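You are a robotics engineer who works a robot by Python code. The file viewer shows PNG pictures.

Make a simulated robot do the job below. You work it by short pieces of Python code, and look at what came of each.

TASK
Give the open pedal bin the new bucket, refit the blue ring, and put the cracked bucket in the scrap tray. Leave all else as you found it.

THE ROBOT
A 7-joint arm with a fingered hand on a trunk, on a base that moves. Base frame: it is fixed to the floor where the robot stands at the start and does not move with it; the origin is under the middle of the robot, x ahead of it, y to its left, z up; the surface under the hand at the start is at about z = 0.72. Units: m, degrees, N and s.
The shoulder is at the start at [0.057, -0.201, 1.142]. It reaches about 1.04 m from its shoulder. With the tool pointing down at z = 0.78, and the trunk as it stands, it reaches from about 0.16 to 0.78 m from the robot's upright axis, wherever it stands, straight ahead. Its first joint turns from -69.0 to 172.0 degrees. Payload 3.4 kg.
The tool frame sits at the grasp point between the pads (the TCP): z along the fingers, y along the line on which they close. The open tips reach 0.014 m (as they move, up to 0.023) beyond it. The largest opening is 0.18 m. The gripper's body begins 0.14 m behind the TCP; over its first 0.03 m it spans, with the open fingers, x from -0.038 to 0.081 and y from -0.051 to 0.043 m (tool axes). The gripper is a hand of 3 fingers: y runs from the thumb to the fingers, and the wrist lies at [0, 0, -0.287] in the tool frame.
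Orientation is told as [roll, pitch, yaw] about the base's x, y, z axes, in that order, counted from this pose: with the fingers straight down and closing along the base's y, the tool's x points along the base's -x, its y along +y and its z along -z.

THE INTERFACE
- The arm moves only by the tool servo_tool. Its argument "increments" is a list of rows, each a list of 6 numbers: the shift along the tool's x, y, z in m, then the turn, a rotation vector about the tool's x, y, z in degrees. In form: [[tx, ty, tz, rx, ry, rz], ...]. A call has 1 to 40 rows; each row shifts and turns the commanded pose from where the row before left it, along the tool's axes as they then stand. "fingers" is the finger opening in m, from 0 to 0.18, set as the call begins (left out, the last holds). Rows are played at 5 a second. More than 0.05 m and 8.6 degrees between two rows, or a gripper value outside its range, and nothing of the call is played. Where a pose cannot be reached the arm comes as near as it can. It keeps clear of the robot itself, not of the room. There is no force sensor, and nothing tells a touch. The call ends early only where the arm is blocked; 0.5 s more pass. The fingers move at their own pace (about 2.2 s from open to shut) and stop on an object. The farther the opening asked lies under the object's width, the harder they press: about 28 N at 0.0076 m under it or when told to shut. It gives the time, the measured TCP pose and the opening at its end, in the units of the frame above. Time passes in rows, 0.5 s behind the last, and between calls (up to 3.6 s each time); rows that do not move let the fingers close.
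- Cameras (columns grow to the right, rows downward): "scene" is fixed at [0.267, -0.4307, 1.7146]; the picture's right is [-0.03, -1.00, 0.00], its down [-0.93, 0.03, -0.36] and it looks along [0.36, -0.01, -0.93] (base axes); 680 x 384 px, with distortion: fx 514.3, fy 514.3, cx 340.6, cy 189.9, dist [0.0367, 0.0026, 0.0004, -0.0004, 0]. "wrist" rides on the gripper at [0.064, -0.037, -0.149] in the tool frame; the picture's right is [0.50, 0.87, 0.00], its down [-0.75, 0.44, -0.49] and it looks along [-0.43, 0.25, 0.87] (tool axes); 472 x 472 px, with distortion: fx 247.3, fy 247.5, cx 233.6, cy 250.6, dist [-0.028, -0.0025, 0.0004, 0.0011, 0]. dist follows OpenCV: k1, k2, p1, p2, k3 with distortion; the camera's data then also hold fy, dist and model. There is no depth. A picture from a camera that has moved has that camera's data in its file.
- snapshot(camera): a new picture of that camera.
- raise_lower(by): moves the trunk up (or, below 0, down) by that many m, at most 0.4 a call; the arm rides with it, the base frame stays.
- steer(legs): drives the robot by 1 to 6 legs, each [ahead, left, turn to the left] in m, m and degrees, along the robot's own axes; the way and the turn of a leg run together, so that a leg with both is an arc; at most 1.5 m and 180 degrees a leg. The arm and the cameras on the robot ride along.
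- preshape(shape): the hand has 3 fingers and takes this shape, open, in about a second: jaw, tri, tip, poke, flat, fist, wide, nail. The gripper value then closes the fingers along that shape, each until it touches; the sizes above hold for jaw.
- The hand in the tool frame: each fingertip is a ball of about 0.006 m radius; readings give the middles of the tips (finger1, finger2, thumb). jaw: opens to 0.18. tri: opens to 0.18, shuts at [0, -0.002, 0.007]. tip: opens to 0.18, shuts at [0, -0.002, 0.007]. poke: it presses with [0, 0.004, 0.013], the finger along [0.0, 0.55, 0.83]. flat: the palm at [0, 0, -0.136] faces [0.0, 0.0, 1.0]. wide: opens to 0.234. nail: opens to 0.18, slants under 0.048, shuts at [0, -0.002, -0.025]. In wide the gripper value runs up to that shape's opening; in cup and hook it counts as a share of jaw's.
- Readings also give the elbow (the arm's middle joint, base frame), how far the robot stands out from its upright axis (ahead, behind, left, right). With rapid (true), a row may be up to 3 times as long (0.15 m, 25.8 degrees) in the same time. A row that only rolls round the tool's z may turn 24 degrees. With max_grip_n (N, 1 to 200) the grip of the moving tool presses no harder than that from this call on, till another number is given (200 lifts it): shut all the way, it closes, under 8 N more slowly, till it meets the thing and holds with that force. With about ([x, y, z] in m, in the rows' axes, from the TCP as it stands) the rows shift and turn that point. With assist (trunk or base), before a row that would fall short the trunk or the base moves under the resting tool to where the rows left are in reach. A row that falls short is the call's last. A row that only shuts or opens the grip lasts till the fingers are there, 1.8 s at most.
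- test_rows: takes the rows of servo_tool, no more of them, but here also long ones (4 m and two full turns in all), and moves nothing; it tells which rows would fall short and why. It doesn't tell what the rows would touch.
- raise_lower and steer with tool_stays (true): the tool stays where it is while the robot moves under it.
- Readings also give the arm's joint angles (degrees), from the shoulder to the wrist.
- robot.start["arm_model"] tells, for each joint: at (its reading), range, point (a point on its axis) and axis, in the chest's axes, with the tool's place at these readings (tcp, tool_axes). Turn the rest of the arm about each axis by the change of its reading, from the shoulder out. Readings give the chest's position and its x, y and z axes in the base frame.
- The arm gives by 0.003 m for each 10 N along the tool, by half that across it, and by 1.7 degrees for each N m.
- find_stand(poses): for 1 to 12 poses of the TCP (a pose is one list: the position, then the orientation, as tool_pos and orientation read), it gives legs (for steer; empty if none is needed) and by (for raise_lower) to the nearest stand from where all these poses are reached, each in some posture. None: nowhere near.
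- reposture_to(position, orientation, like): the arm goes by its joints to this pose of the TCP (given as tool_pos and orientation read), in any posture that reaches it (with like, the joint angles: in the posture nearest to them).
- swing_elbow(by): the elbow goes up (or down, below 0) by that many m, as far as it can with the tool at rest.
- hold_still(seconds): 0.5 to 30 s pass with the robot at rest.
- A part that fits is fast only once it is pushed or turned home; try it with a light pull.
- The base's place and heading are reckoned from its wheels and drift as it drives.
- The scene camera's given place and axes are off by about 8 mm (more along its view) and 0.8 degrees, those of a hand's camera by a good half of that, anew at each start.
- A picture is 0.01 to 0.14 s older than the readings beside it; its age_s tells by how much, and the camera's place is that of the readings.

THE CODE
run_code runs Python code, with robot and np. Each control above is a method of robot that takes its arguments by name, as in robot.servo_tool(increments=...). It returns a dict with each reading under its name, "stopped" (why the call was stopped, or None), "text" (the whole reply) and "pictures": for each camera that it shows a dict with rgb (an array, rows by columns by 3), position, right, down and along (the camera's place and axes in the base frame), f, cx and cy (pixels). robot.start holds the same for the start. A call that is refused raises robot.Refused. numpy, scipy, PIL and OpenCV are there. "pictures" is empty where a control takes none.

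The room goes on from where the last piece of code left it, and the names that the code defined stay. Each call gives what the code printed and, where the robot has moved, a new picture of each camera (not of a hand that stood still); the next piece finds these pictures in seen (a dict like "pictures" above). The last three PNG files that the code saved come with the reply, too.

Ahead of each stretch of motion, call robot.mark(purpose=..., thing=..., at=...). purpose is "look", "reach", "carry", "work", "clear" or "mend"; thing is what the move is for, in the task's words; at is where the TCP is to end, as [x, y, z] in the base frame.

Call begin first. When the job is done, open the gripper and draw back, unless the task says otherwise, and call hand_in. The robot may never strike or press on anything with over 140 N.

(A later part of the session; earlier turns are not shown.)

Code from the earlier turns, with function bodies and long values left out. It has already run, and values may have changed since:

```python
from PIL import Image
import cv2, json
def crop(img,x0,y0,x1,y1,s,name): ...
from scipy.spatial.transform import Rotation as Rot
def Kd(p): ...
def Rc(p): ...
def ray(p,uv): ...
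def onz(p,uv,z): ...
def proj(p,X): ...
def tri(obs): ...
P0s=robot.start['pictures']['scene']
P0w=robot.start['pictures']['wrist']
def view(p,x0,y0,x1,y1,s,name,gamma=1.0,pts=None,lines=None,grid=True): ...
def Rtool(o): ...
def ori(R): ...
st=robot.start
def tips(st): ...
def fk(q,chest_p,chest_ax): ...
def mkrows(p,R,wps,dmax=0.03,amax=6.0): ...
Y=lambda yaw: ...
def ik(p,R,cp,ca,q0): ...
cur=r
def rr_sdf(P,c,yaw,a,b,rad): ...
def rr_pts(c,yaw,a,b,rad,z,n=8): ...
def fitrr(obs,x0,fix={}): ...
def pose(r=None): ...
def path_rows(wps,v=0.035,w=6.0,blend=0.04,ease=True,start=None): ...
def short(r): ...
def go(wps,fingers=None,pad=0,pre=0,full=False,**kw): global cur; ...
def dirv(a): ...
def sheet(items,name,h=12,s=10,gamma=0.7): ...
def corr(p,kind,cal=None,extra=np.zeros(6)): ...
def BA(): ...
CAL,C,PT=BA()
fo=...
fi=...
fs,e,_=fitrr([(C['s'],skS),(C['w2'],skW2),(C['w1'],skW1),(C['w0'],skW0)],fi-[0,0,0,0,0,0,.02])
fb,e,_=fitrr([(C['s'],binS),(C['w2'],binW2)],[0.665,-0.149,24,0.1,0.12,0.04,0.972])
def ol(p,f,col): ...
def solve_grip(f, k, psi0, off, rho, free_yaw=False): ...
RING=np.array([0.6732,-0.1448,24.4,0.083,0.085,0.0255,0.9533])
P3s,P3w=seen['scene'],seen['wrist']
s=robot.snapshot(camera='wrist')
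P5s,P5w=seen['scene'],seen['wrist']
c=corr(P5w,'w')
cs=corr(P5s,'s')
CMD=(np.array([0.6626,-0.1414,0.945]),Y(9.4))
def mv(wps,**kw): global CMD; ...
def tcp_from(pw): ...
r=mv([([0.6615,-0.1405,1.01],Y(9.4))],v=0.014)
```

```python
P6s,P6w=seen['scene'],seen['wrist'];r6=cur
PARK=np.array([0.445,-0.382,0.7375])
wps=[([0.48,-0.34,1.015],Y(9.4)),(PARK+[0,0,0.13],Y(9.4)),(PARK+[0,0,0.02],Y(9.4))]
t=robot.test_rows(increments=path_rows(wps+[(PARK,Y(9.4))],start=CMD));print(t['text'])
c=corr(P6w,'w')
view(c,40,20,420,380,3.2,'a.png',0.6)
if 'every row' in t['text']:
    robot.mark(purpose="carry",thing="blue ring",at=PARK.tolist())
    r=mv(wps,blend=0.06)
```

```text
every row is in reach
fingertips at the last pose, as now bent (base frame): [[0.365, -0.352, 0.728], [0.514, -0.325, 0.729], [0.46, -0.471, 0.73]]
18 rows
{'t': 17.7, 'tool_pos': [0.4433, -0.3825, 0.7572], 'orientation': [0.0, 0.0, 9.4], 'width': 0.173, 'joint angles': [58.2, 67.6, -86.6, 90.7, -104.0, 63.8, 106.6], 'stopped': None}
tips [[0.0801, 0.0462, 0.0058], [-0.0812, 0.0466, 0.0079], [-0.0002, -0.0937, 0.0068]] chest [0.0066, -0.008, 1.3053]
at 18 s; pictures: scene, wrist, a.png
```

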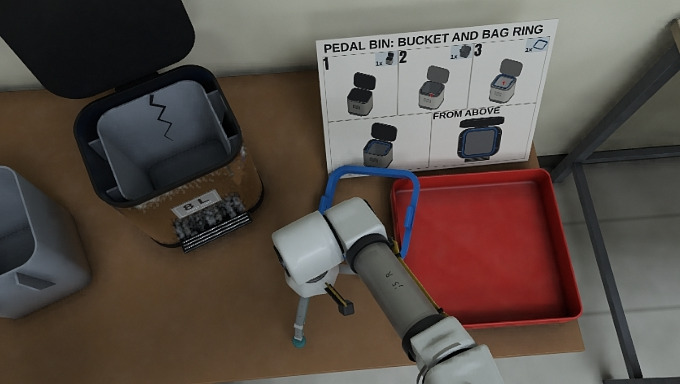

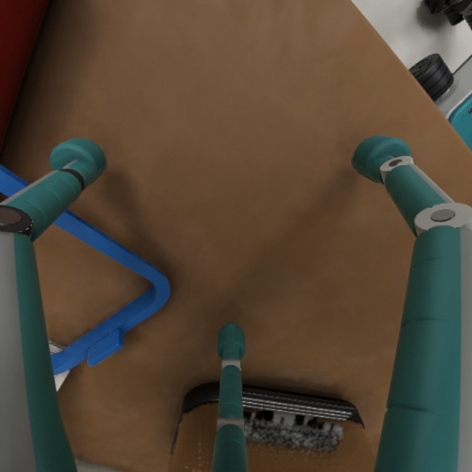

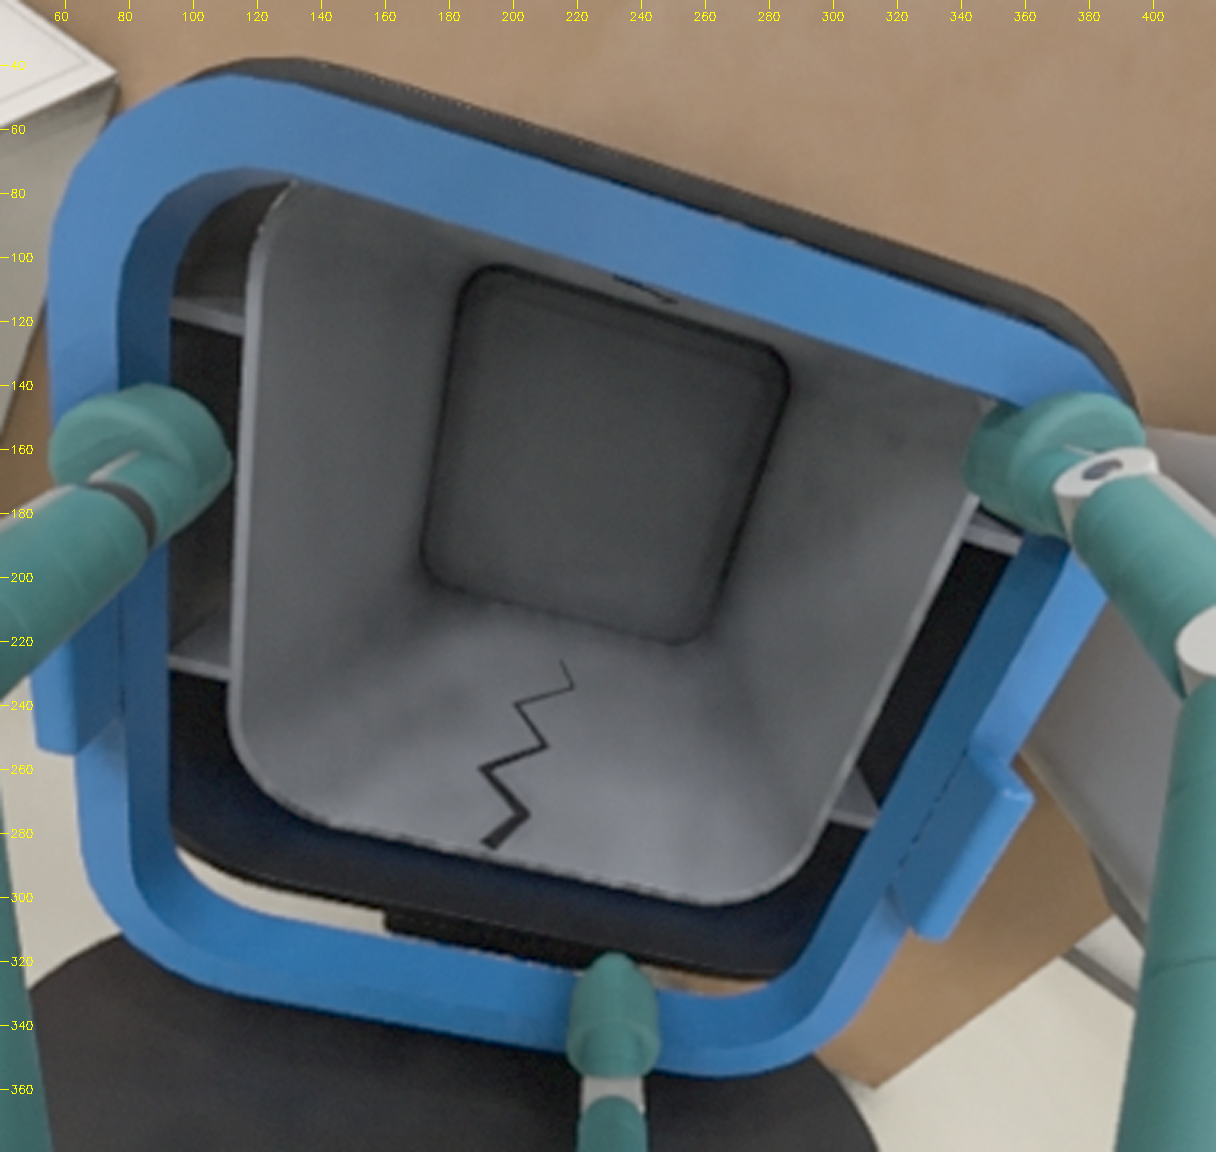

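```python
P7s,P7w=seen['scene'],seen['wrist'];r7=cur
view(P7s,290,140,450,300,7,'a.png',0.7)
view(P7w,0,140,200,400,5,'b.png',0.7)
d=np.abs(P7s['rgb'].astype(float)-P0s['rgb'].astype(float)).max(2)
Image.fromarray(np.clip(d*4,0,255).astype(np.uint8)).resize((1360,768)).save('c.png')
print(tcp_from(P7w)[0],CMD[0])
```

```text
[ 0.4437 -0.3816  0.7574] [ 0.445  -0.382   0.7575]
at 18 s; pictures: a.png, b.png, c.png
```

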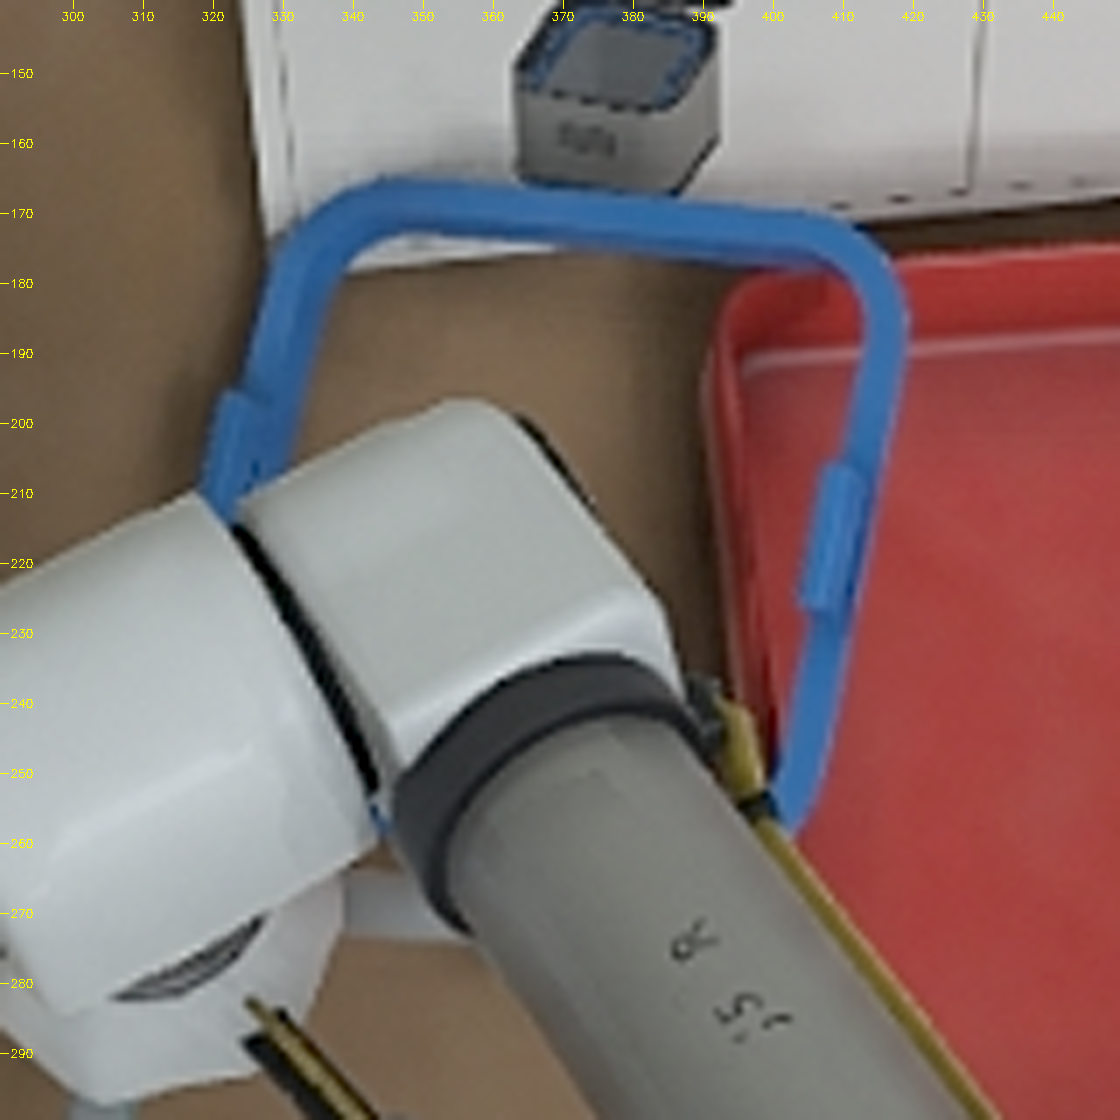

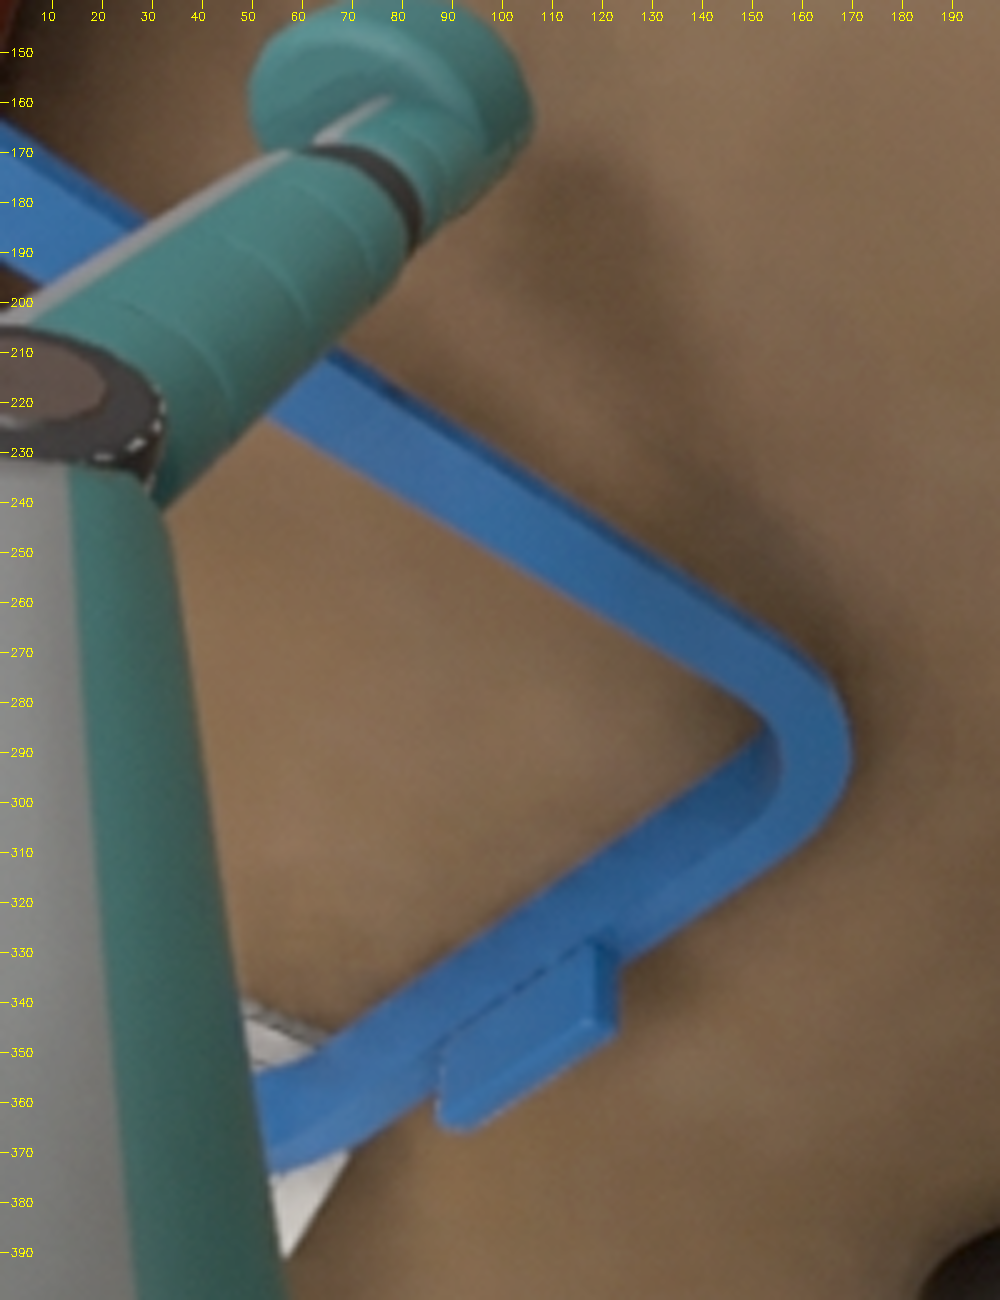

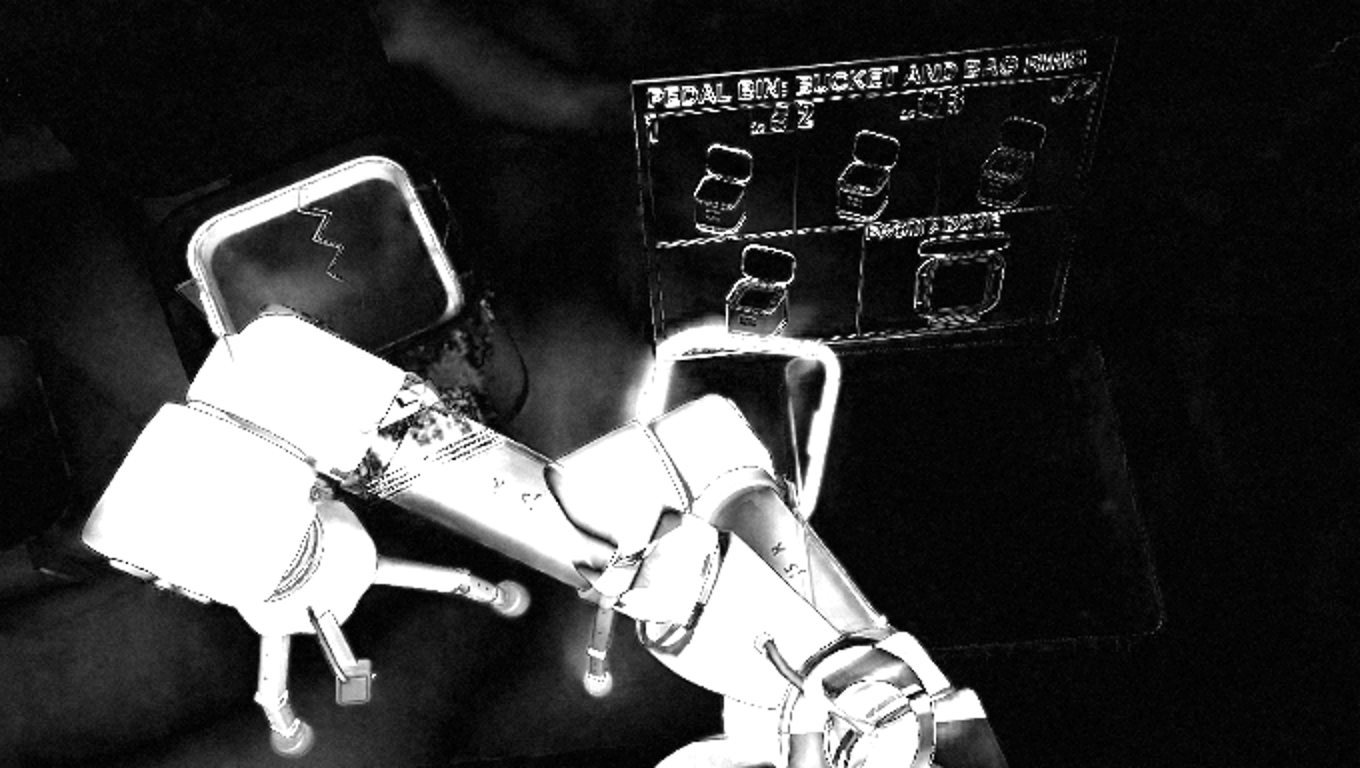

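```python
def rr_loc(a,b,rad,n=6):
    L=[]
    for k,(sx,sy) in enumerate([(1,1),(-1,1),(-1,-1),(1,-1)]):
        for th in np.linspace(k*np.pi/2,(k+1)*np.pi/2,n): L.append([sx*(a-rad)+rad*np.cos(th),sy*(b-rad)+rad*np.sin(th)])
    L.append(L[0]);L=np.array(L);out=[]
    for i in range(len(L)-1):
        m=4 if i%n==n-1 else 1
        out+=[L[i]+(L[i+1]-L[i])*j/m for j in range(m)]
    return np.array(out+[L[-1]])
RP=dict(a=0.083,b=0.085,rad=0.0255,fw=0.0095,ft=0.004,h=0.0175,sw=0.003,tl=0.019,th=0.0165,t0=0.003,t1=0.0085)
def ring_cells(q):
    I=rr_loc(q['a'],q['b'],q['rad']);O=rr_loc(q['a']+q['fw'],q['b']+q['fw'],q['rad']+q['fw']);S_=rr_loc(q['a']+q['sw'],q['b']+q['sw'],q['rad']+q['sw'])
    cells=[]
    for i in range(len(I)-1):
        cells.append([[*p,z] for p in (I[i],I[i+1],O[i],O[i+1]) for z in (0,-q['ft'])])
        cells.append([[*p,z] for p in (I[i],I[i+1],S_[i],S_[i+1]) for z in (0,-q['h'])])
    for s in (1,-1): cells.append([[x,s*(q['b']+y),z] for x in (-q['tl'],q['tl']) for y in (q['t0'],q['t1']) for z in (0,q['th'])])
    return np.array(cells)
def Rr(x): return Rot.from_euler('xyz',x[3:6],degrees=True).as_matrix()
def ring_mask(p,x,q=None,ss=4):
    cells=ring_cells(q or RP);X=cells.reshape(-1,3)@Rr(x).T+x[:3]
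    uv=proj(p,X).reshape(len(cells),8,2);H,Wd=p['rgb'].shape[:2]
    m=np.zeros((H*ss,Wd*ss),np.uint8)
    for c in uv:
        c=np.clip(c,-500,1500)
        cv2.fillConvexPoly(m,cv2.convexHull(np.round(((c+.5)*ss-.5)*16).astype(np.int32)),255,cv2.LINE_8,4)
    return cv2.resize(m,(Wd,H),interpolation=cv2.INTER_AREA).astype(np.float32)/255
def blue(p):
    a=p['rgb'].astype(np.float32);R_,G_,B_=a[...,0],a[...,1],a[...,2]
    b=np.clip(((B_-np.maximum(G_,R_))/(B_+25)-0.06)/0.14,0,1)*np.clip((B_-30)/20,0,1)
    teal=((G_-R_)/(G_+20)>0.2)&(np.abs(G_-B_)/(G_+20)<0.12)
    teal=cv2.morphologyEx(teal.astype(np.uint8),cv2.MORPH_OPEN,np.ones((3,3)))
    return b,cv2.dilate(teal,np.ones((7,7)))>0
def fit_ring(views,x0,free=range(6),shape=[],q=None,sig=(2.5,1.0)):
    q=dict(q or RP);x0=np.array(x0,float);free=list(free)
    data=[]
    for p,ex in views:
        b,t=blue(p);w=~t
        for poly in ex:
            mm=np.zeros(w.shape,np.uint8);cv2.fillPoly(mm,[np.array(poly,np.int32)],1);w&=mm==0
        data.append((p,b,w))
    sc=np.array([.001,.001,.001,.5,.5,.5])
    def unpack(z):
        x=x0.copy();x[free]+=z[:len(free)]*sc[free];qq=dict(q)
        for i,n in enumerate(shape): qq[n]=q[n]+z[len(free)+i]*0.001
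        return x,qq
    z=np.zeros(len(free)+len(shape))
    for sg in sig:
        x,qq=unpack(z);ws=[w&(cv2.dilate((ring_mask(p,x,qq)>0).astype(np.uint8),np.ones((int(6*sg)+1,)*2))>0) for p,b,w in data]
        def res(z):
            x,qq=unpack(z);return np.concatenate([cv2.GaussianBlur((ring_mask(p,x,qq)-b)*w,(0,0),sg)[w] for (p,b,_),w in zip(data,ws)]).astype(float)
        for it in range(8):
            r0=res(z);J=np.array([(res(z+e*.4)-res(z-e*.4))/.8 for e in np.eye(len(z))]).T
            wt=1/np.sqrt(1+(r0/0.25)**2)
            dz=-np.linalg.solve((J*wt[:,None]).T@J+0.02*np.eye(len(z)),(J*wt[:,None]).T@r0);z=z+np.clip(dz,-4,4)
            if np.abs(dz).max()<0.05: break
    x,qq=unpack(z);return x,qq,float(np.sqrt(np.mean(res(z)**2)))
def show_ring(p,x,box,s,name,q=None):
    m=cv2.resize(ring_mask(p,x,q),None,fx=4,fy=4,interpolation=cv2.INTER_LINEAR)
    cs,_=cv2.findContours((m>.5).astype(np.uint8),cv2.RETR_LIST,cv2.CHAIN_APPROX_NONE)
    view(p,*box,s,name,0.7,lines=[((c[:,0]+.5)/4-.5,(255,255,0)) for c in cs])
import time;t0=time.time()
c2=C['w2'];c3=corr(P3w,'w');c6=corr(P6w,'w');c5=corr(P5w,'w')
x0=[0.6732,-0.1448,0.9533,0,0,24.4]
armS=[[(93,198),(110,165),(135,150),(205,185),(205,260),(90,260)],[(125,200),(232,152),(245,170),(130,220)]]
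XR0,RP,e=fit_ring([(c2,[]),(c3,[]),(C['s'],armS)],x0,shape=['a','b','rad','fw','h','th','tl','t1']);print(XR0,RP,e,time.time()-t0)
for nm,c,pw in [('P5',c5,P5w),('P6',c6,P6w)]:
    tp,tR=tcp_from(pw)
    x,_,e=fit_ring([(c,[])],XR0+np.r_[0.002,-0.003,tp[2]-0.945,0,0,0]);print(nm,x,e,'rel',x[:3]-tp,ori(tR))
show_ring(c6,x,(30,20,430,380),3,'a.png')
```

```text
[ 0.674  -0.1446  0.9537 -0.2687  0.2206 24.511 ] {'a': np.float64(0.0836614413754816), 'b': np.float64(0.08641661963328666), 'rad': np.float64(0.025192064469542082), 'fw': np.float64(0.008402255441403366), 'ft': 0.004, 'h': np.float64(0.023822106252826793), 'sw': 0.003, 'tl': np.float64(0.019999205052938326), 'th': np.float64(0.013862217919696981), 't0': 0.003, 't1': np.float64(0.007487764489361865)} 0.14864482281431146 18.41773796081543
P5 [ 0.6747 -0.1467  0.9538 -0.2545  0.0269 24.1357] 0.1203308468457734 rel [ 0.0131 -0.0069  0.0083] [-0.2094  0.002   9.5378]
P6 [ 0.6757 -0.1479  1.0178 -0.9209 -0.811  23.7545] 0.19749835709623073 rel [ 0.0121 -0.0086  0.0076] [-0.1623  0.0874  9.4268]
at 18 s; pictures: a.png
```

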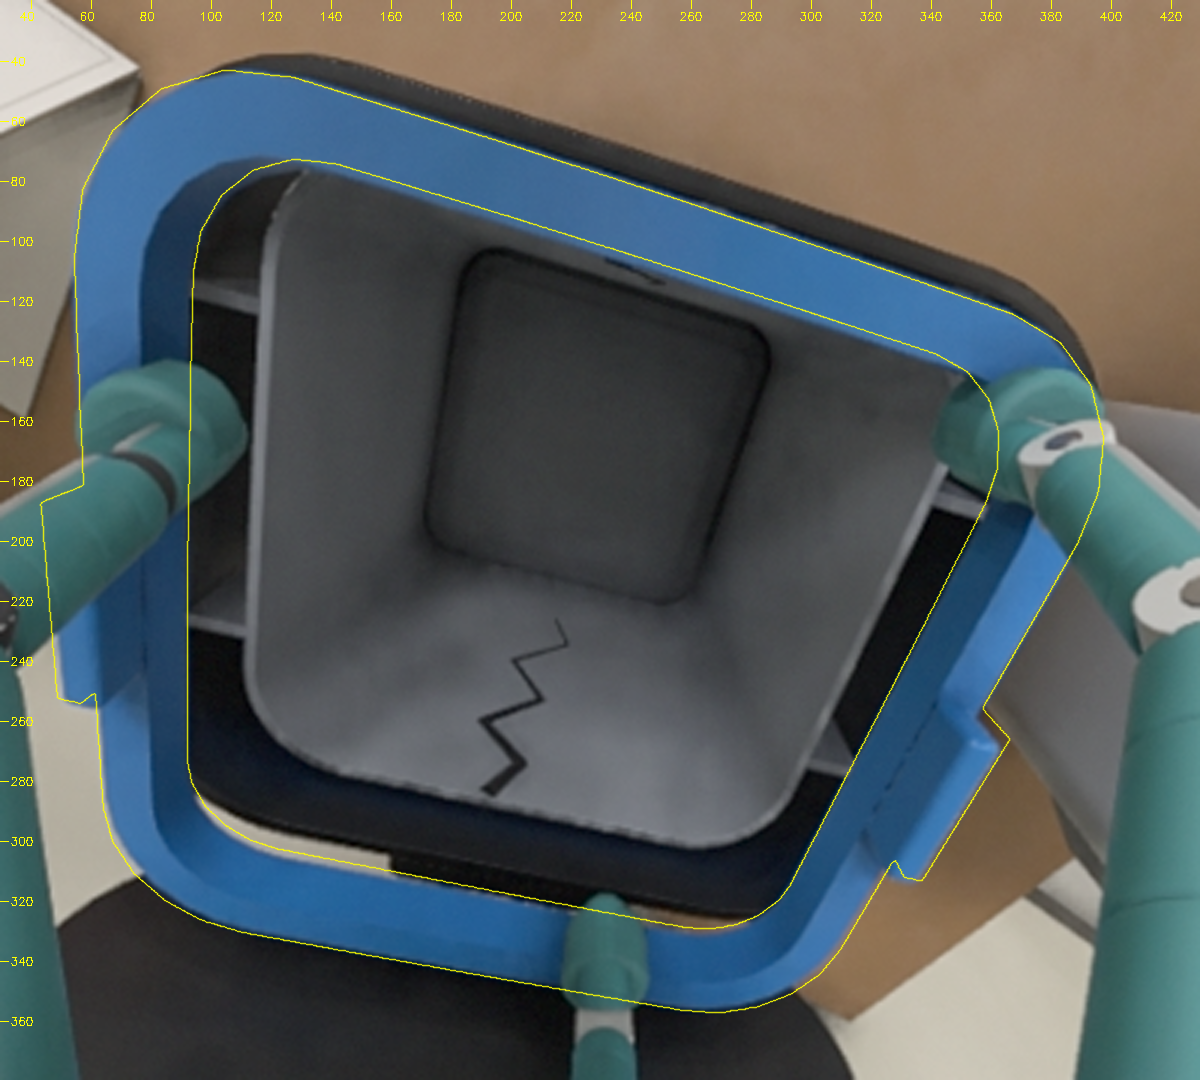

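```python
def blue(p):
    a=p['rgb'].astype(np.float32);R_,G_,B_=a[...,0],a[...,1],a[...,2]
    b=np.clip(((B_-R_)/(B_+12)-0.25)/0.2,0,1)*np.clip((B_-28)/14,0,1)*np.clip(((B_-G_)/(B_+12)-0.05)/0.1,0,1)
    teal=((G_-R_)/(G_+20)>0.2)&(np.abs(G_-B_)/(G_+20)<0.12)
    teal=cv2.morphologyEx(teal.astype(np.uint8),cv2.MORPH_OPEN,np.ones((3,3)))
    return b,cv2.dilate(teal,np.ones((7,7)))>0
Image.fromarray((np.hstack([blue(P6w)[0],blue(P3w)[0],blue(P7w)[0]])*255).astype(np.uint8)).save('c.png')
RP=dict(a=0.083,b=0.0855,rad=0.0255,fw=0.009,ft=0.004,h=0.018,sw=0.003,tl=0.02,th=0.015,t0=0.002,t1=0.0075)
XR0,RP,e=fit_ring([(c2,[]),(c3,[])],x0,free=[0,1,2,5],shape=['a','b','rad','fw','h','th','tl','t1']);print(XR0,{k:round(v,4) for k,v in RP.items()},e)
for nm,c,pw in [('P5',c5,P5w),('P6',c6,P6w)]:
    tp,tR=tcp_from(pw)
    x,_,e=fit_ring([(c,[])],XR0+np.r_[0.002,-0.003,tp[2]-0.945,0,0,0]);print(nm,x,e,'rel',x[:3]-tp,ori(tR))
show_ring(c6,x,(30,20,430,380),3,'a.png')
c7s=corr(P7s,'s');c7w=corr(P7w,'w')
print(tri([(c7s,(323,196.5)),(c7w,(91,364.5))]))
arm7=[[(270,230),(317,208),(357,195),(390,232),(404,262),(470,340),(270,340)]]
XL,_,e=fit_ring([(c7s,arm7),(c7w,[[(0,200),(70,160),(90,175),(35,240),(60,400),(0,400)]])],[0.59,-0.487,0.765,-16,0,-10],sig=(6,2.5,1));print(XL,e)
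show_ring(c7s,XL,(290,140,450,300),6,'b.png')
```

```text
[ 0.674  -0.1448  0.9532  0.      0.     24.5189] {'a': np.float64(0.084), 'b': np.float64(0.0864), 'rad': np.float64(0.0256), 'fw': np.float64(0.0087), 'ft': 0.004, 'h': np.float64(0.0227), 'sw': 0.003, 'tl': np.float64(0.0199), 'th': np.float64(0.0143), 't0': 0.002, 't1': np.float64(0.0075)} 0.08902660584085502
P5 [ 0.6744 -0.147   0.9533 -0.1212 -0.3792 24.1844] 0.10519299305800044 rel [ 0.0128 -0.0072  0.0078] [-0.2094  0.002   9.5378]
P6 [ 0.6761 -0.1477  1.0169 -0.9591 -0.7328 23.7907] 0.17636971045089658 rel [ 0.0125 -0.0084  0.0066] [-0.1623  0.0874  9.4268]
(array([ 0.6274, -0.4032,  0.7604]), [0.0007126158542453335, 0.000712615854245297])
[  0.5878  -0.4835   0.7729 -19.9832  -6.4776 -14.9829] 0.20903967448394936
at 18 s; pictures: c.png, a.png, b.png
```

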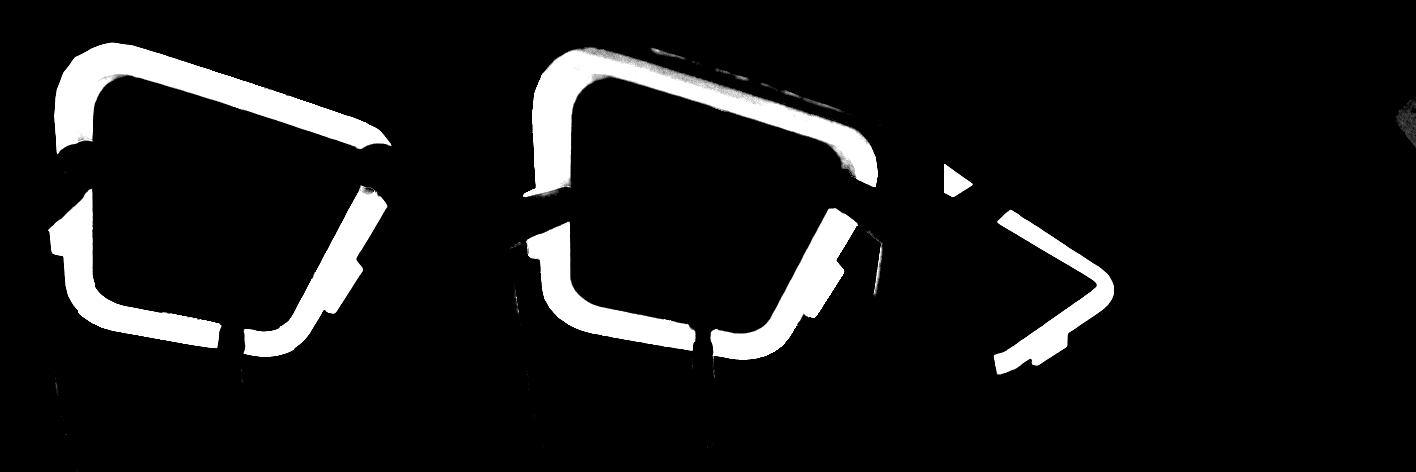

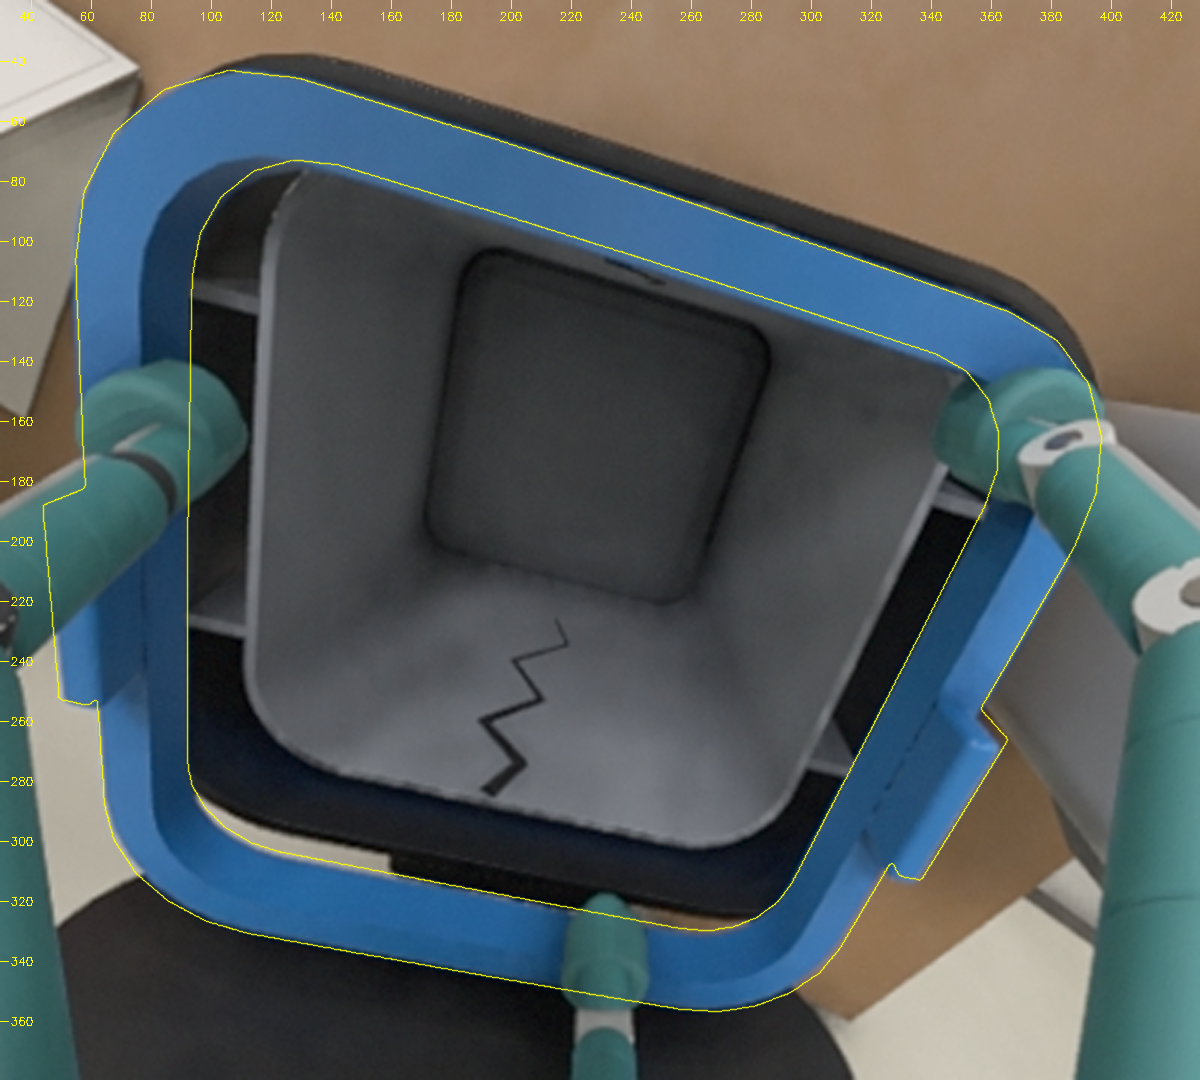

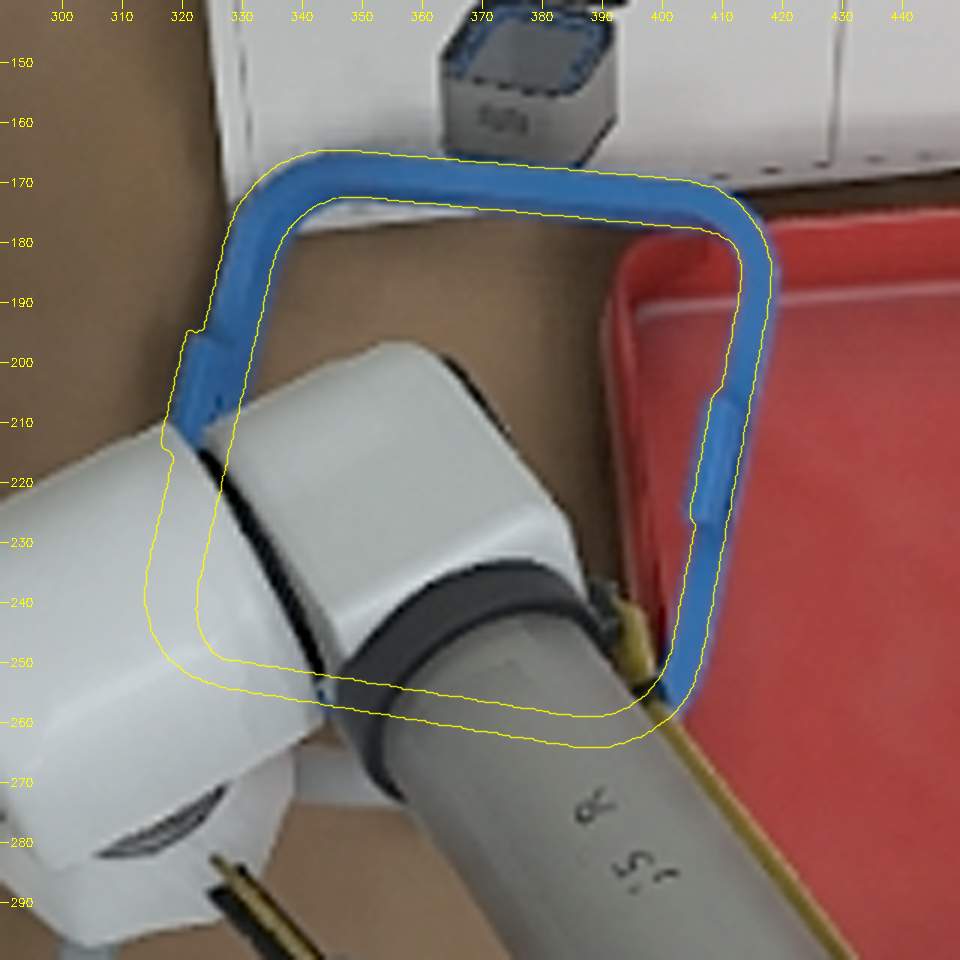

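```python
view(P7s,60,50,280,260,6,'a.png',0.6)
view(P6w,90,60,370,320,4.5,'b.png',0.6)
```

```text
at 18 s; pictures: a.png, b.png
```

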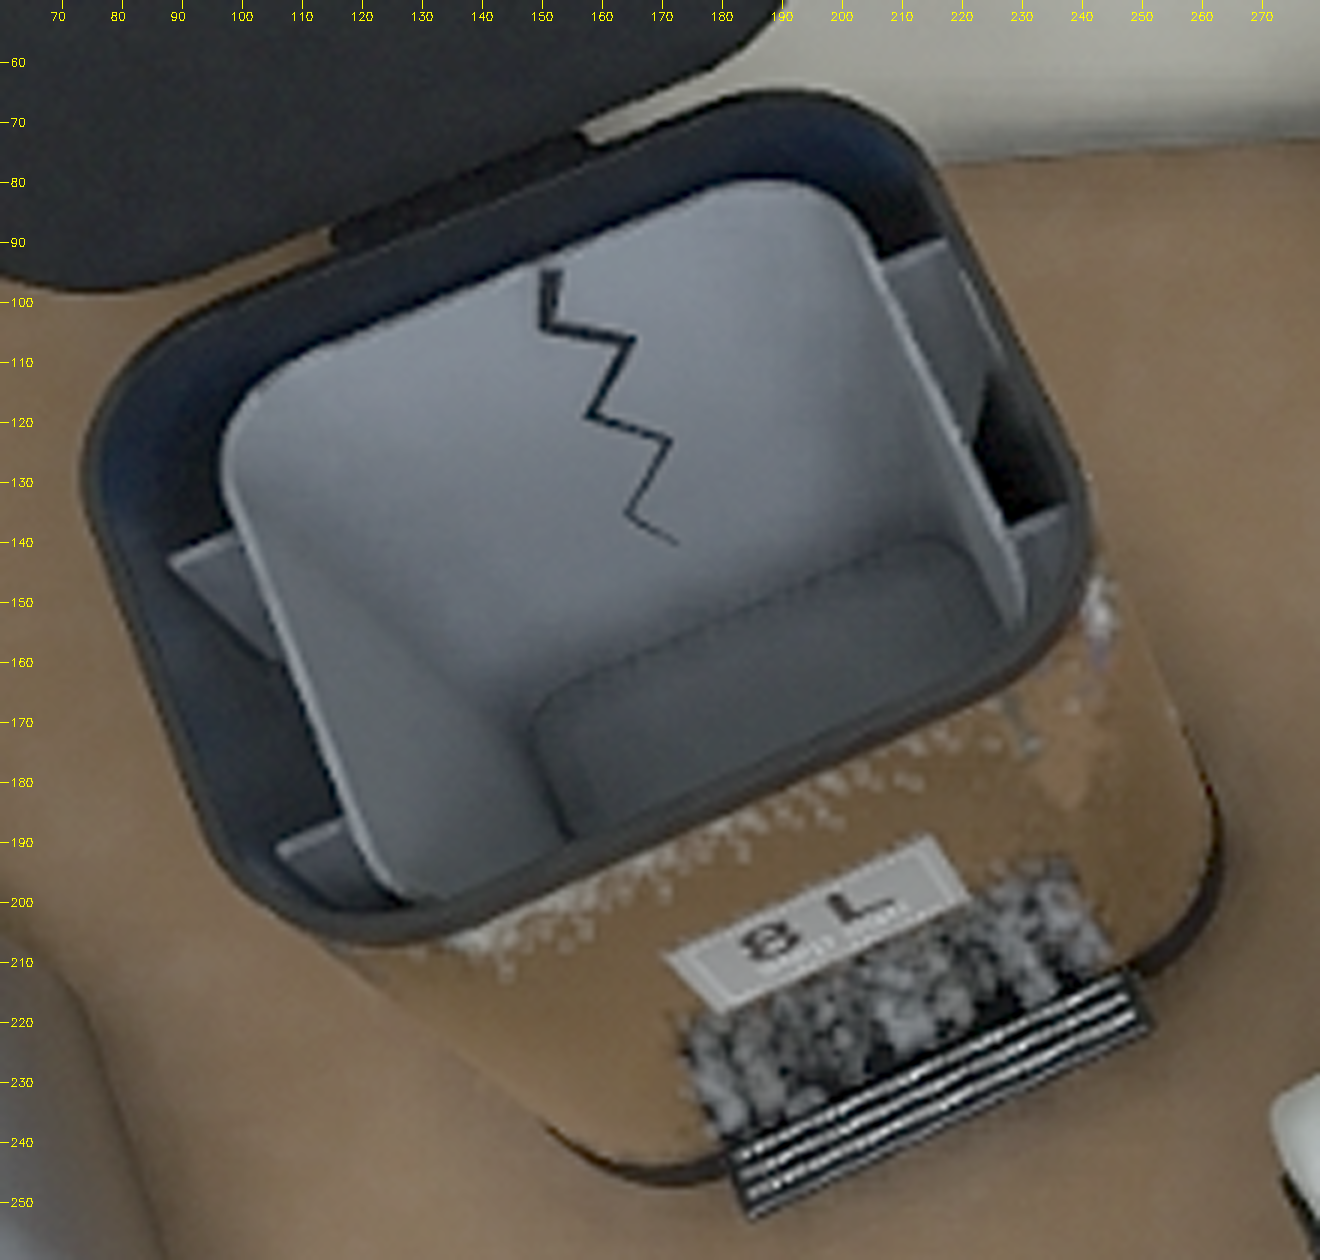

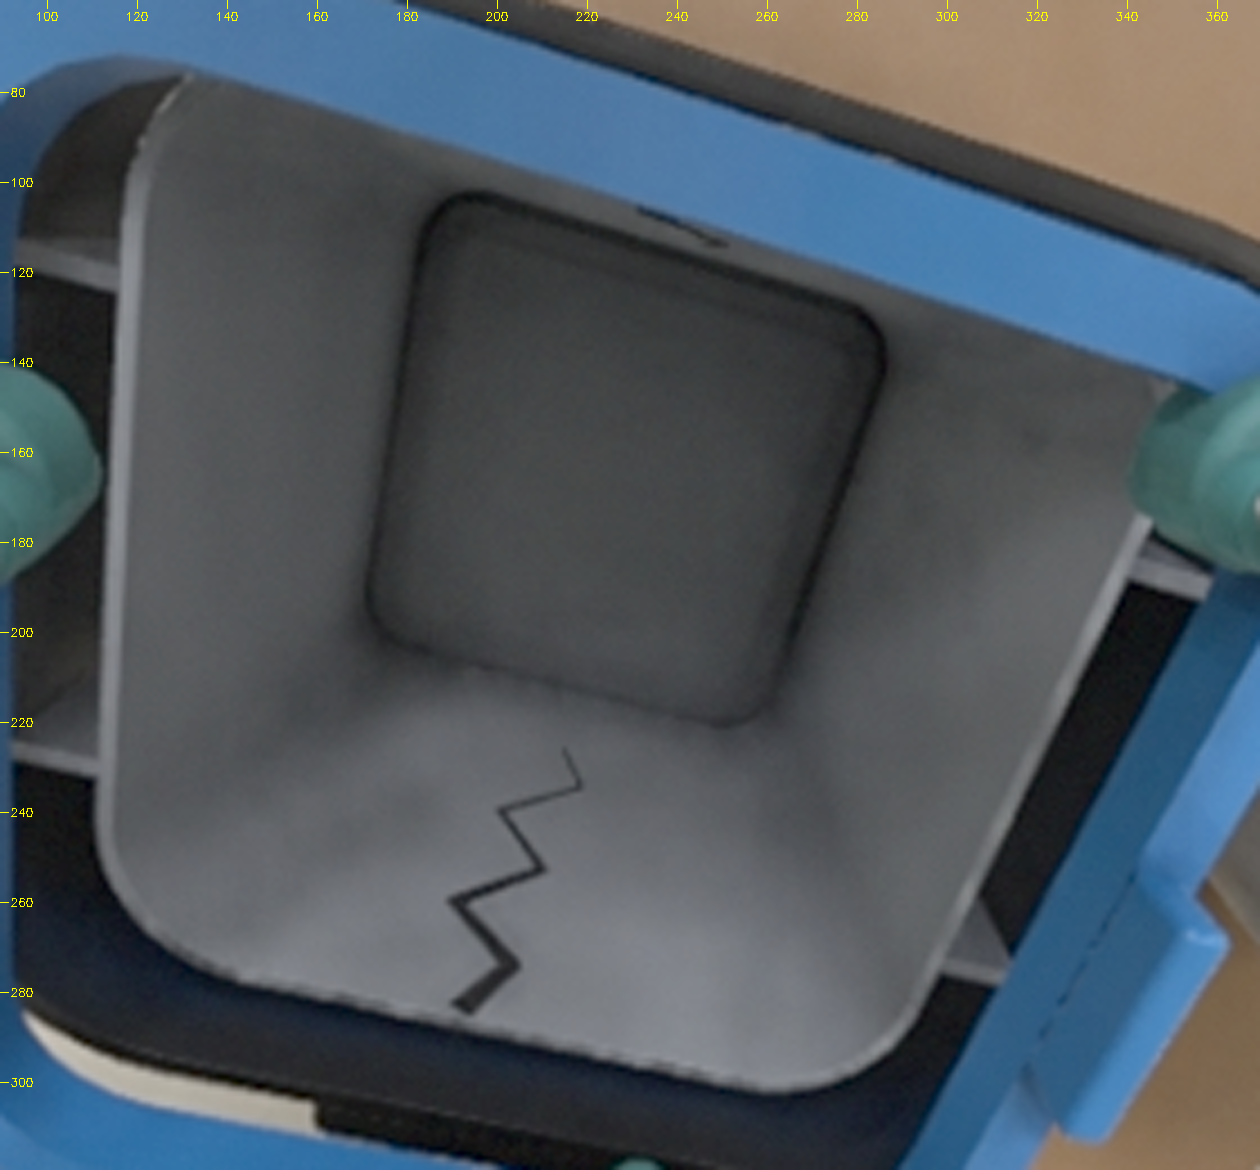

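```python
oS=[(97.5,125),(99.5,118),(106,112),(120,106),(140,98),(165,87.3),(180,81),(190,80),(198,83),(203,88.5),(211,105),(222,127),(229.5,144),(230,151),(98.5,132),(105,152),(113,174),(121,193),(127,199)]
oW=[(129.5,79),(122.5,89),(119,101),(117,130),(115,175),(113.5,215),(112.5,245),(115,256),(123,267),(140,276),(170,282.5),(220,293),(255,301),(266,301.3),(280,297.5),(291,288),(305,260),(325,218),(342,180)]
OB,e,_=fitrr([(c7s,oS),(c6,oW)],[0.674,-0.145,24.4,0.088,0.091,0.03,0.948]);print('old rim',OB,e)
flS=[(155,189),(150,178),(148,171),(151,166),(170,158),(205,141),(215,139),(220,142)]
flW=[(195,102.5),(186,107),(182,120),(176,160),(171.5,190),(174,199),(183,204.5),(215,213),(248,220.5),(258,218),(263,211),(274,178),(286,140),(283,131),(275,126),(235,114)]
OF,e,_=fitrr([(c7s,flS),(c6,flW)],[0.674,-0.145,24.4,0.077,0.08,0.02,0.735]);print('old floor',OF,e)
def tobin(X,f=fb):
    t=np.radians(f[2]);d=np.array(X)[:2]-f[:2];return np.array([d@[np.cos(t),np.sin(t)],d@[-np.sin(t),np.cos(t)],X[2]])
for uv in [(88,143.5),(106,191.5),(217,90),(237.5,134.5)]: print('fin tip',tobin(onz(c7s,uv,0.943),OB))
print('bucket in bin',tobin(np.r_[OB[:2],0]))
BK=OB.copy();BK[3:6]-=0.0015+0.002
for psi in np.arange(-10,26,3.):
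    print(psi,solve_grip(BK,2,psi,0.003,0.0075))
```

```text
old rim [ 0.6737 -0.1465 24.2412  0.0911  0.0934  0.0317  0.9478] 0.5342161287370697
old floor [ 0.6741 -0.1471 24.614   0.0773  0.079   0.0204  0.7513] 0.8088198766843342
fin tip [0.0484 0.1155 0.943 ]
fin tip [-0.0478  0.115   0.943 ]
fin tip [ 0.0491 -0.1139  0.943 ]
fin tip [-0.0474 -0.1123  0.943 ]
bucket in bin [-0.0015 -0.0021  0.    ]
-10.0 (array([ 0.6619, -0.1548]), 'width', np.float64(0.1711), 'yaw', np.float64(-10.0), 'shift', array([-0.0118, -0.0083]))
-7.0 (array([ 0.6606, -0.1533]), 'width', np.float64(0.1718), 'yaw', np.float64(-7.0), 'shift', array([-0.0131, -0.0068]))
-4.0 (array([ 0.6599, -0.1515]), 'width', np.float64(0.1717), 'yaw', np.float64(-4.0), 'shift', array([-0.0139, -0.005 ]))
-1.0 (array([ 0.6597, -0.1495]), 'width', np.float64(0.1709), 'yaw', np.float64(-1.0), 'shift', array([-0.014, -0.003]))
2.0 (array([ 0.6598, -0.1476]), 'width', np.float64(0.1702), 'yaw', np.float64(2.0), 'shift', array([-0.0139, -0.0011]))
5.0 (array([ 0.6602, -0.1458]), 'width', np.float64(0.1695), 'yaw', np.float64(5.0), 'shift', array([-0.0135,  0.0006]))
8.0 (array([ 0.6609, -0.1442]), 'width', np.float64(0.169), 'yaw', np.float64(8.0), 'shift', array([-0.0128,  0.0023]))
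11.0 (array([ 0.6618, -0.1426]), 'width', np.float64(0.1686), 'yaw', np.float64(11.0), 'shift', array([-0.0119,  0.0039]))
14.0 (array([ 0.663 , -0.1412]), 'width', np.float64(0.1683), 'yaw', np.float64(14.0), 'shift', array([-0.0107,  0.0053]))
17.0 (array([ 0.6645, -0.1398]), 'width', np.float64(0.168), 'yaw', np.float64(17.0), 'shift', array([-0.0092,  0.0066]))
20.0 (array([ 0.6664, -0.1387]), 'width', np.float64(0.1675), 'yaw', np.float64(20.0), 'shift', array([-0.0073,  0.0078]))
23.0 (array([ 0.6687, -0.1377]), 'width', np.float64(0.167), 'yaw', np.float64(23.0), 'shift', array([-0.0051,  0.0088]))
at 18 s; pictures: none, as the robot has not moved
```

```python
BK=OB.copy();BK[3:6]-=0.0015+0.0035
g=solve_grip(BK,2,-5.76,0.003,0.0075);print(g)
G_old=np.r_[g[0],0.863];YO=-5.76
wps=[([0.445,-0.382,0.90],Y(7)),([0.52,-0.30,1.04],Y(2)),(np.r_[G_old[:2],1.05],Y(YO)),(G_old,Y(YO))]
t=robot.test_rows(increments=path_rows(wps,start=CMD,blend=0.05));print(t['text'])
if 'every row' in t['text']:
    robot.mark(purpose="reach",thing="cracked bucket",at=G_old.tolist())
    r=mv(wps,fingers=0.12,blend=0.05)
```

```text
(array([ 0.6603, -0.1525]), 'width', np.float64(0.1687), 'yaw', np.float64(-5.76), 'shift', array([-0.0134, -0.006 ]))
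every row is in reach
fingertips at the last pose, as now bent (base frame): [[0.585, -0.099, 0.856], [0.745, -0.115, 0.856], [0.65, -0.246, 0.856]]
23 rows
{'t': 22.9, 'tool_pos': [0.6591, -0.1525, 0.862], 'orientation': [0.1, 0.0, -5.6], 'width': 0.1194, 'joint angles': [73.5, 27.5, -80.8, 57.1, -103.6, 82.4, 124.9], 'stopped': None}
tips [[0.0572, 0.0329, 0.0063], [-0.0568, 0.0334, 0.0066], [0.0003, -0.0656, 0.0068]] chest [0.0089, -0.0056, 1.3045]
at 23 s; pictures: scene, wrist
```

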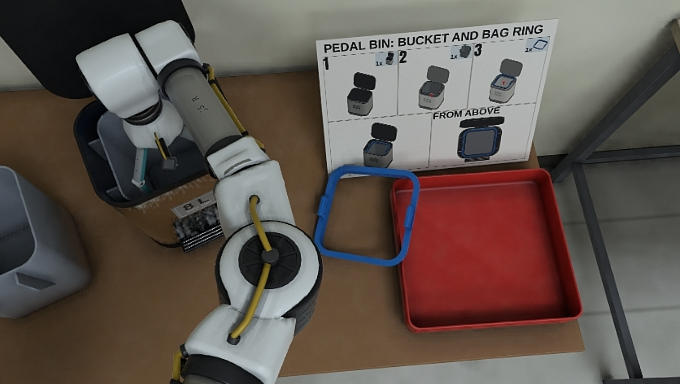

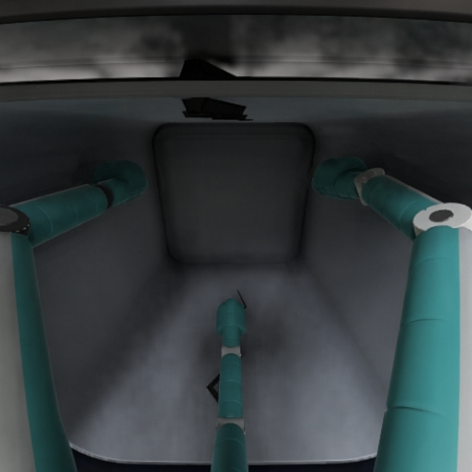

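```python
P8s,P8w=seen['scene'],seen['wrist']
robot.mark(purpose="reach",thing="cracked bucket",at=G_old.tolist())
r=mv([],fingers=0.178,pad=5)
T_=np.array(r['fingertips']);print(np.hypot(T_[:,0],T_[:,1]))
```

```text
5 rows
{'t': 25.2, 'tool_pos': [0.6585, -0.1504, 0.8625], 'orientation': [0.3, 0.1, -5.9], 'width': 0.1765, 'joint angles': [73.4, 27.5, -80.7, 57.0, -103.4, 82.5, 125.1], 'stopped': None}
tips [[0.0805, 0.0449, 0.008], [-0.0794, 0.0458, 0.0089], [-0.0006, -0.0918, 0.0084]] chest [0.0078, -0.0033, 1.3059]
[0.0922 0.0917 0.0918]
at 25 s; pictures: scene, wrist
```

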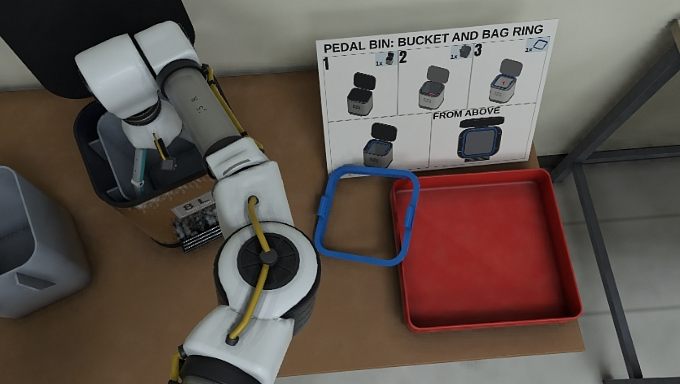

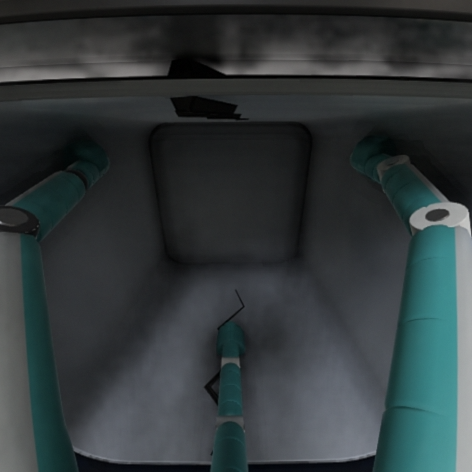

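```python
P9s,P9w=seen['scene'],seen['wrist'];r9=cur
A_=G_old+[-0.001,0.0035,0]
robot.mark(purpose="carry",thing="cracked bucket",at=(A_+[0,0,0.05]).tolist())
r=mv([(A_+[0,0,0.008],Y(YO)),(A_+[0,0,0.05],Y(YO))],v=0.012,blend=0.004)
Wa=robot.snapshot(camera='wrist')['pictures']['wrist']
h=robot.hold_still(seconds=4);short(h)
Wb=robot.snapshot(camera='wrist')['pictures']['wrist']
def track(a,b,boxes,m=14):
    out=[]
    ga=cv2.GaussianBlur(cv2.cvtColor(a['rgb'],cv2.COLOR_RGB2GRAY).astype(np.float32),(0,0),0.8);gb=cv2.GaussianBlur(cv2.cvtColor(b['rgb'],cv2.COLOR_RGB2GRAY).astype(np.float32),(0,0),0.8)
    gb=np.pad(gb,m,mode='edge')
    for x0,y0,x1,y1 in boxes:
        R_=cv2.matchTemplate(gb[y0:y1+2*m,x0:x1+2*m],ga[y0:y1,x0:x1],cv2.TM_CCOEFF_NORMED)
        j,i=np.unravel_index(R_.argmax(),R_.shape);dx=dy=0
        if 0<i<2*m: dx=.5*(R_[j,i-1]-R_[j,i+1])/(R_[j,i-1]-2*R_[j,i]+R_[j,i+1])
        if 0<j<2*m: dy=.5*(R_[j-1,i]-R_[j+1,i])/(R_[j-1,i]-2*R_[j,i]+R_[j+1,i])
        out.append((round(float(i-m+dx),1),round(float(j-m+dy),1),round(float(R_.max()),2)))
    return out
BX=[(165,98,255,125),(225,283,252,314),(198,372,216,405),(62,435,110,466),(345,435,382,466),(145,118,175,160),(290,118,320,160)]
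print(track(P9w,Wa,BX));print(track(Wa,Wb,BX))
Image.fromarray(np.hstack([((x['rgb']/255.)**0.55*255).astype(np.uint8) for x in (P9w,Wa,Wb)])).save('a.png')
```

```text
7 rows
{'t': 27.3, 'tool_pos': [0.6578, -0.1493, 0.9113], 'orientation': [-0.1, 0.0, -5.9], 'width': 0.1781, 'joint angles': [76.9, 28.6, -80.0, 60.3, -102.4, 86.9, 126.9], 'stopped': None}
tips [[0.0775, 0.0435, 0.0084], [-0.0835, 0.0483, 0.0073], [0.0005, -0.0951, 0.0079]] chest [0.0092, -0.0031, 1.3062]
{'t': 31.3, 'tool_pos': [0.6575, -0.1493, 0.9131], 'orientation': [0.0, -0.1, -6.3], 'width': 0.1771, 'joint angles': [77.0, 28.7, -79.9, 60.5, -102.4, 86.9, 127.4], 'stopped': None}
tips [[0.0796, 0.0446, 0.0079], [-0.0835, 0.048, 0.0073], [-0.0005, -0.093, 0.008]] chest [0.0077, -0.0044, 1.3054]
[(-14.0, -14.0, 0.31), (-2.9, -1.7, 0.95), (-0.5, -3.4, 0.98), (-5.1, -2.2, 0.59), (-14.0, -8.2, 0.89), (-3.7, 2.1, 0.99), (-5.3, 1.7, 0.99)]
[(2.7, 2.0, 0.99), (2.6, -0.9, 0.95), (3.1, -0.9, 0.99), (0.2, -0.8, 0.91), (1.6, -1.2, 0.96), (1.6, 0.6, 0.94), (2.5, -1.0, 0.99)]
at 31 s; pictures: scene, wrist, a.png
```

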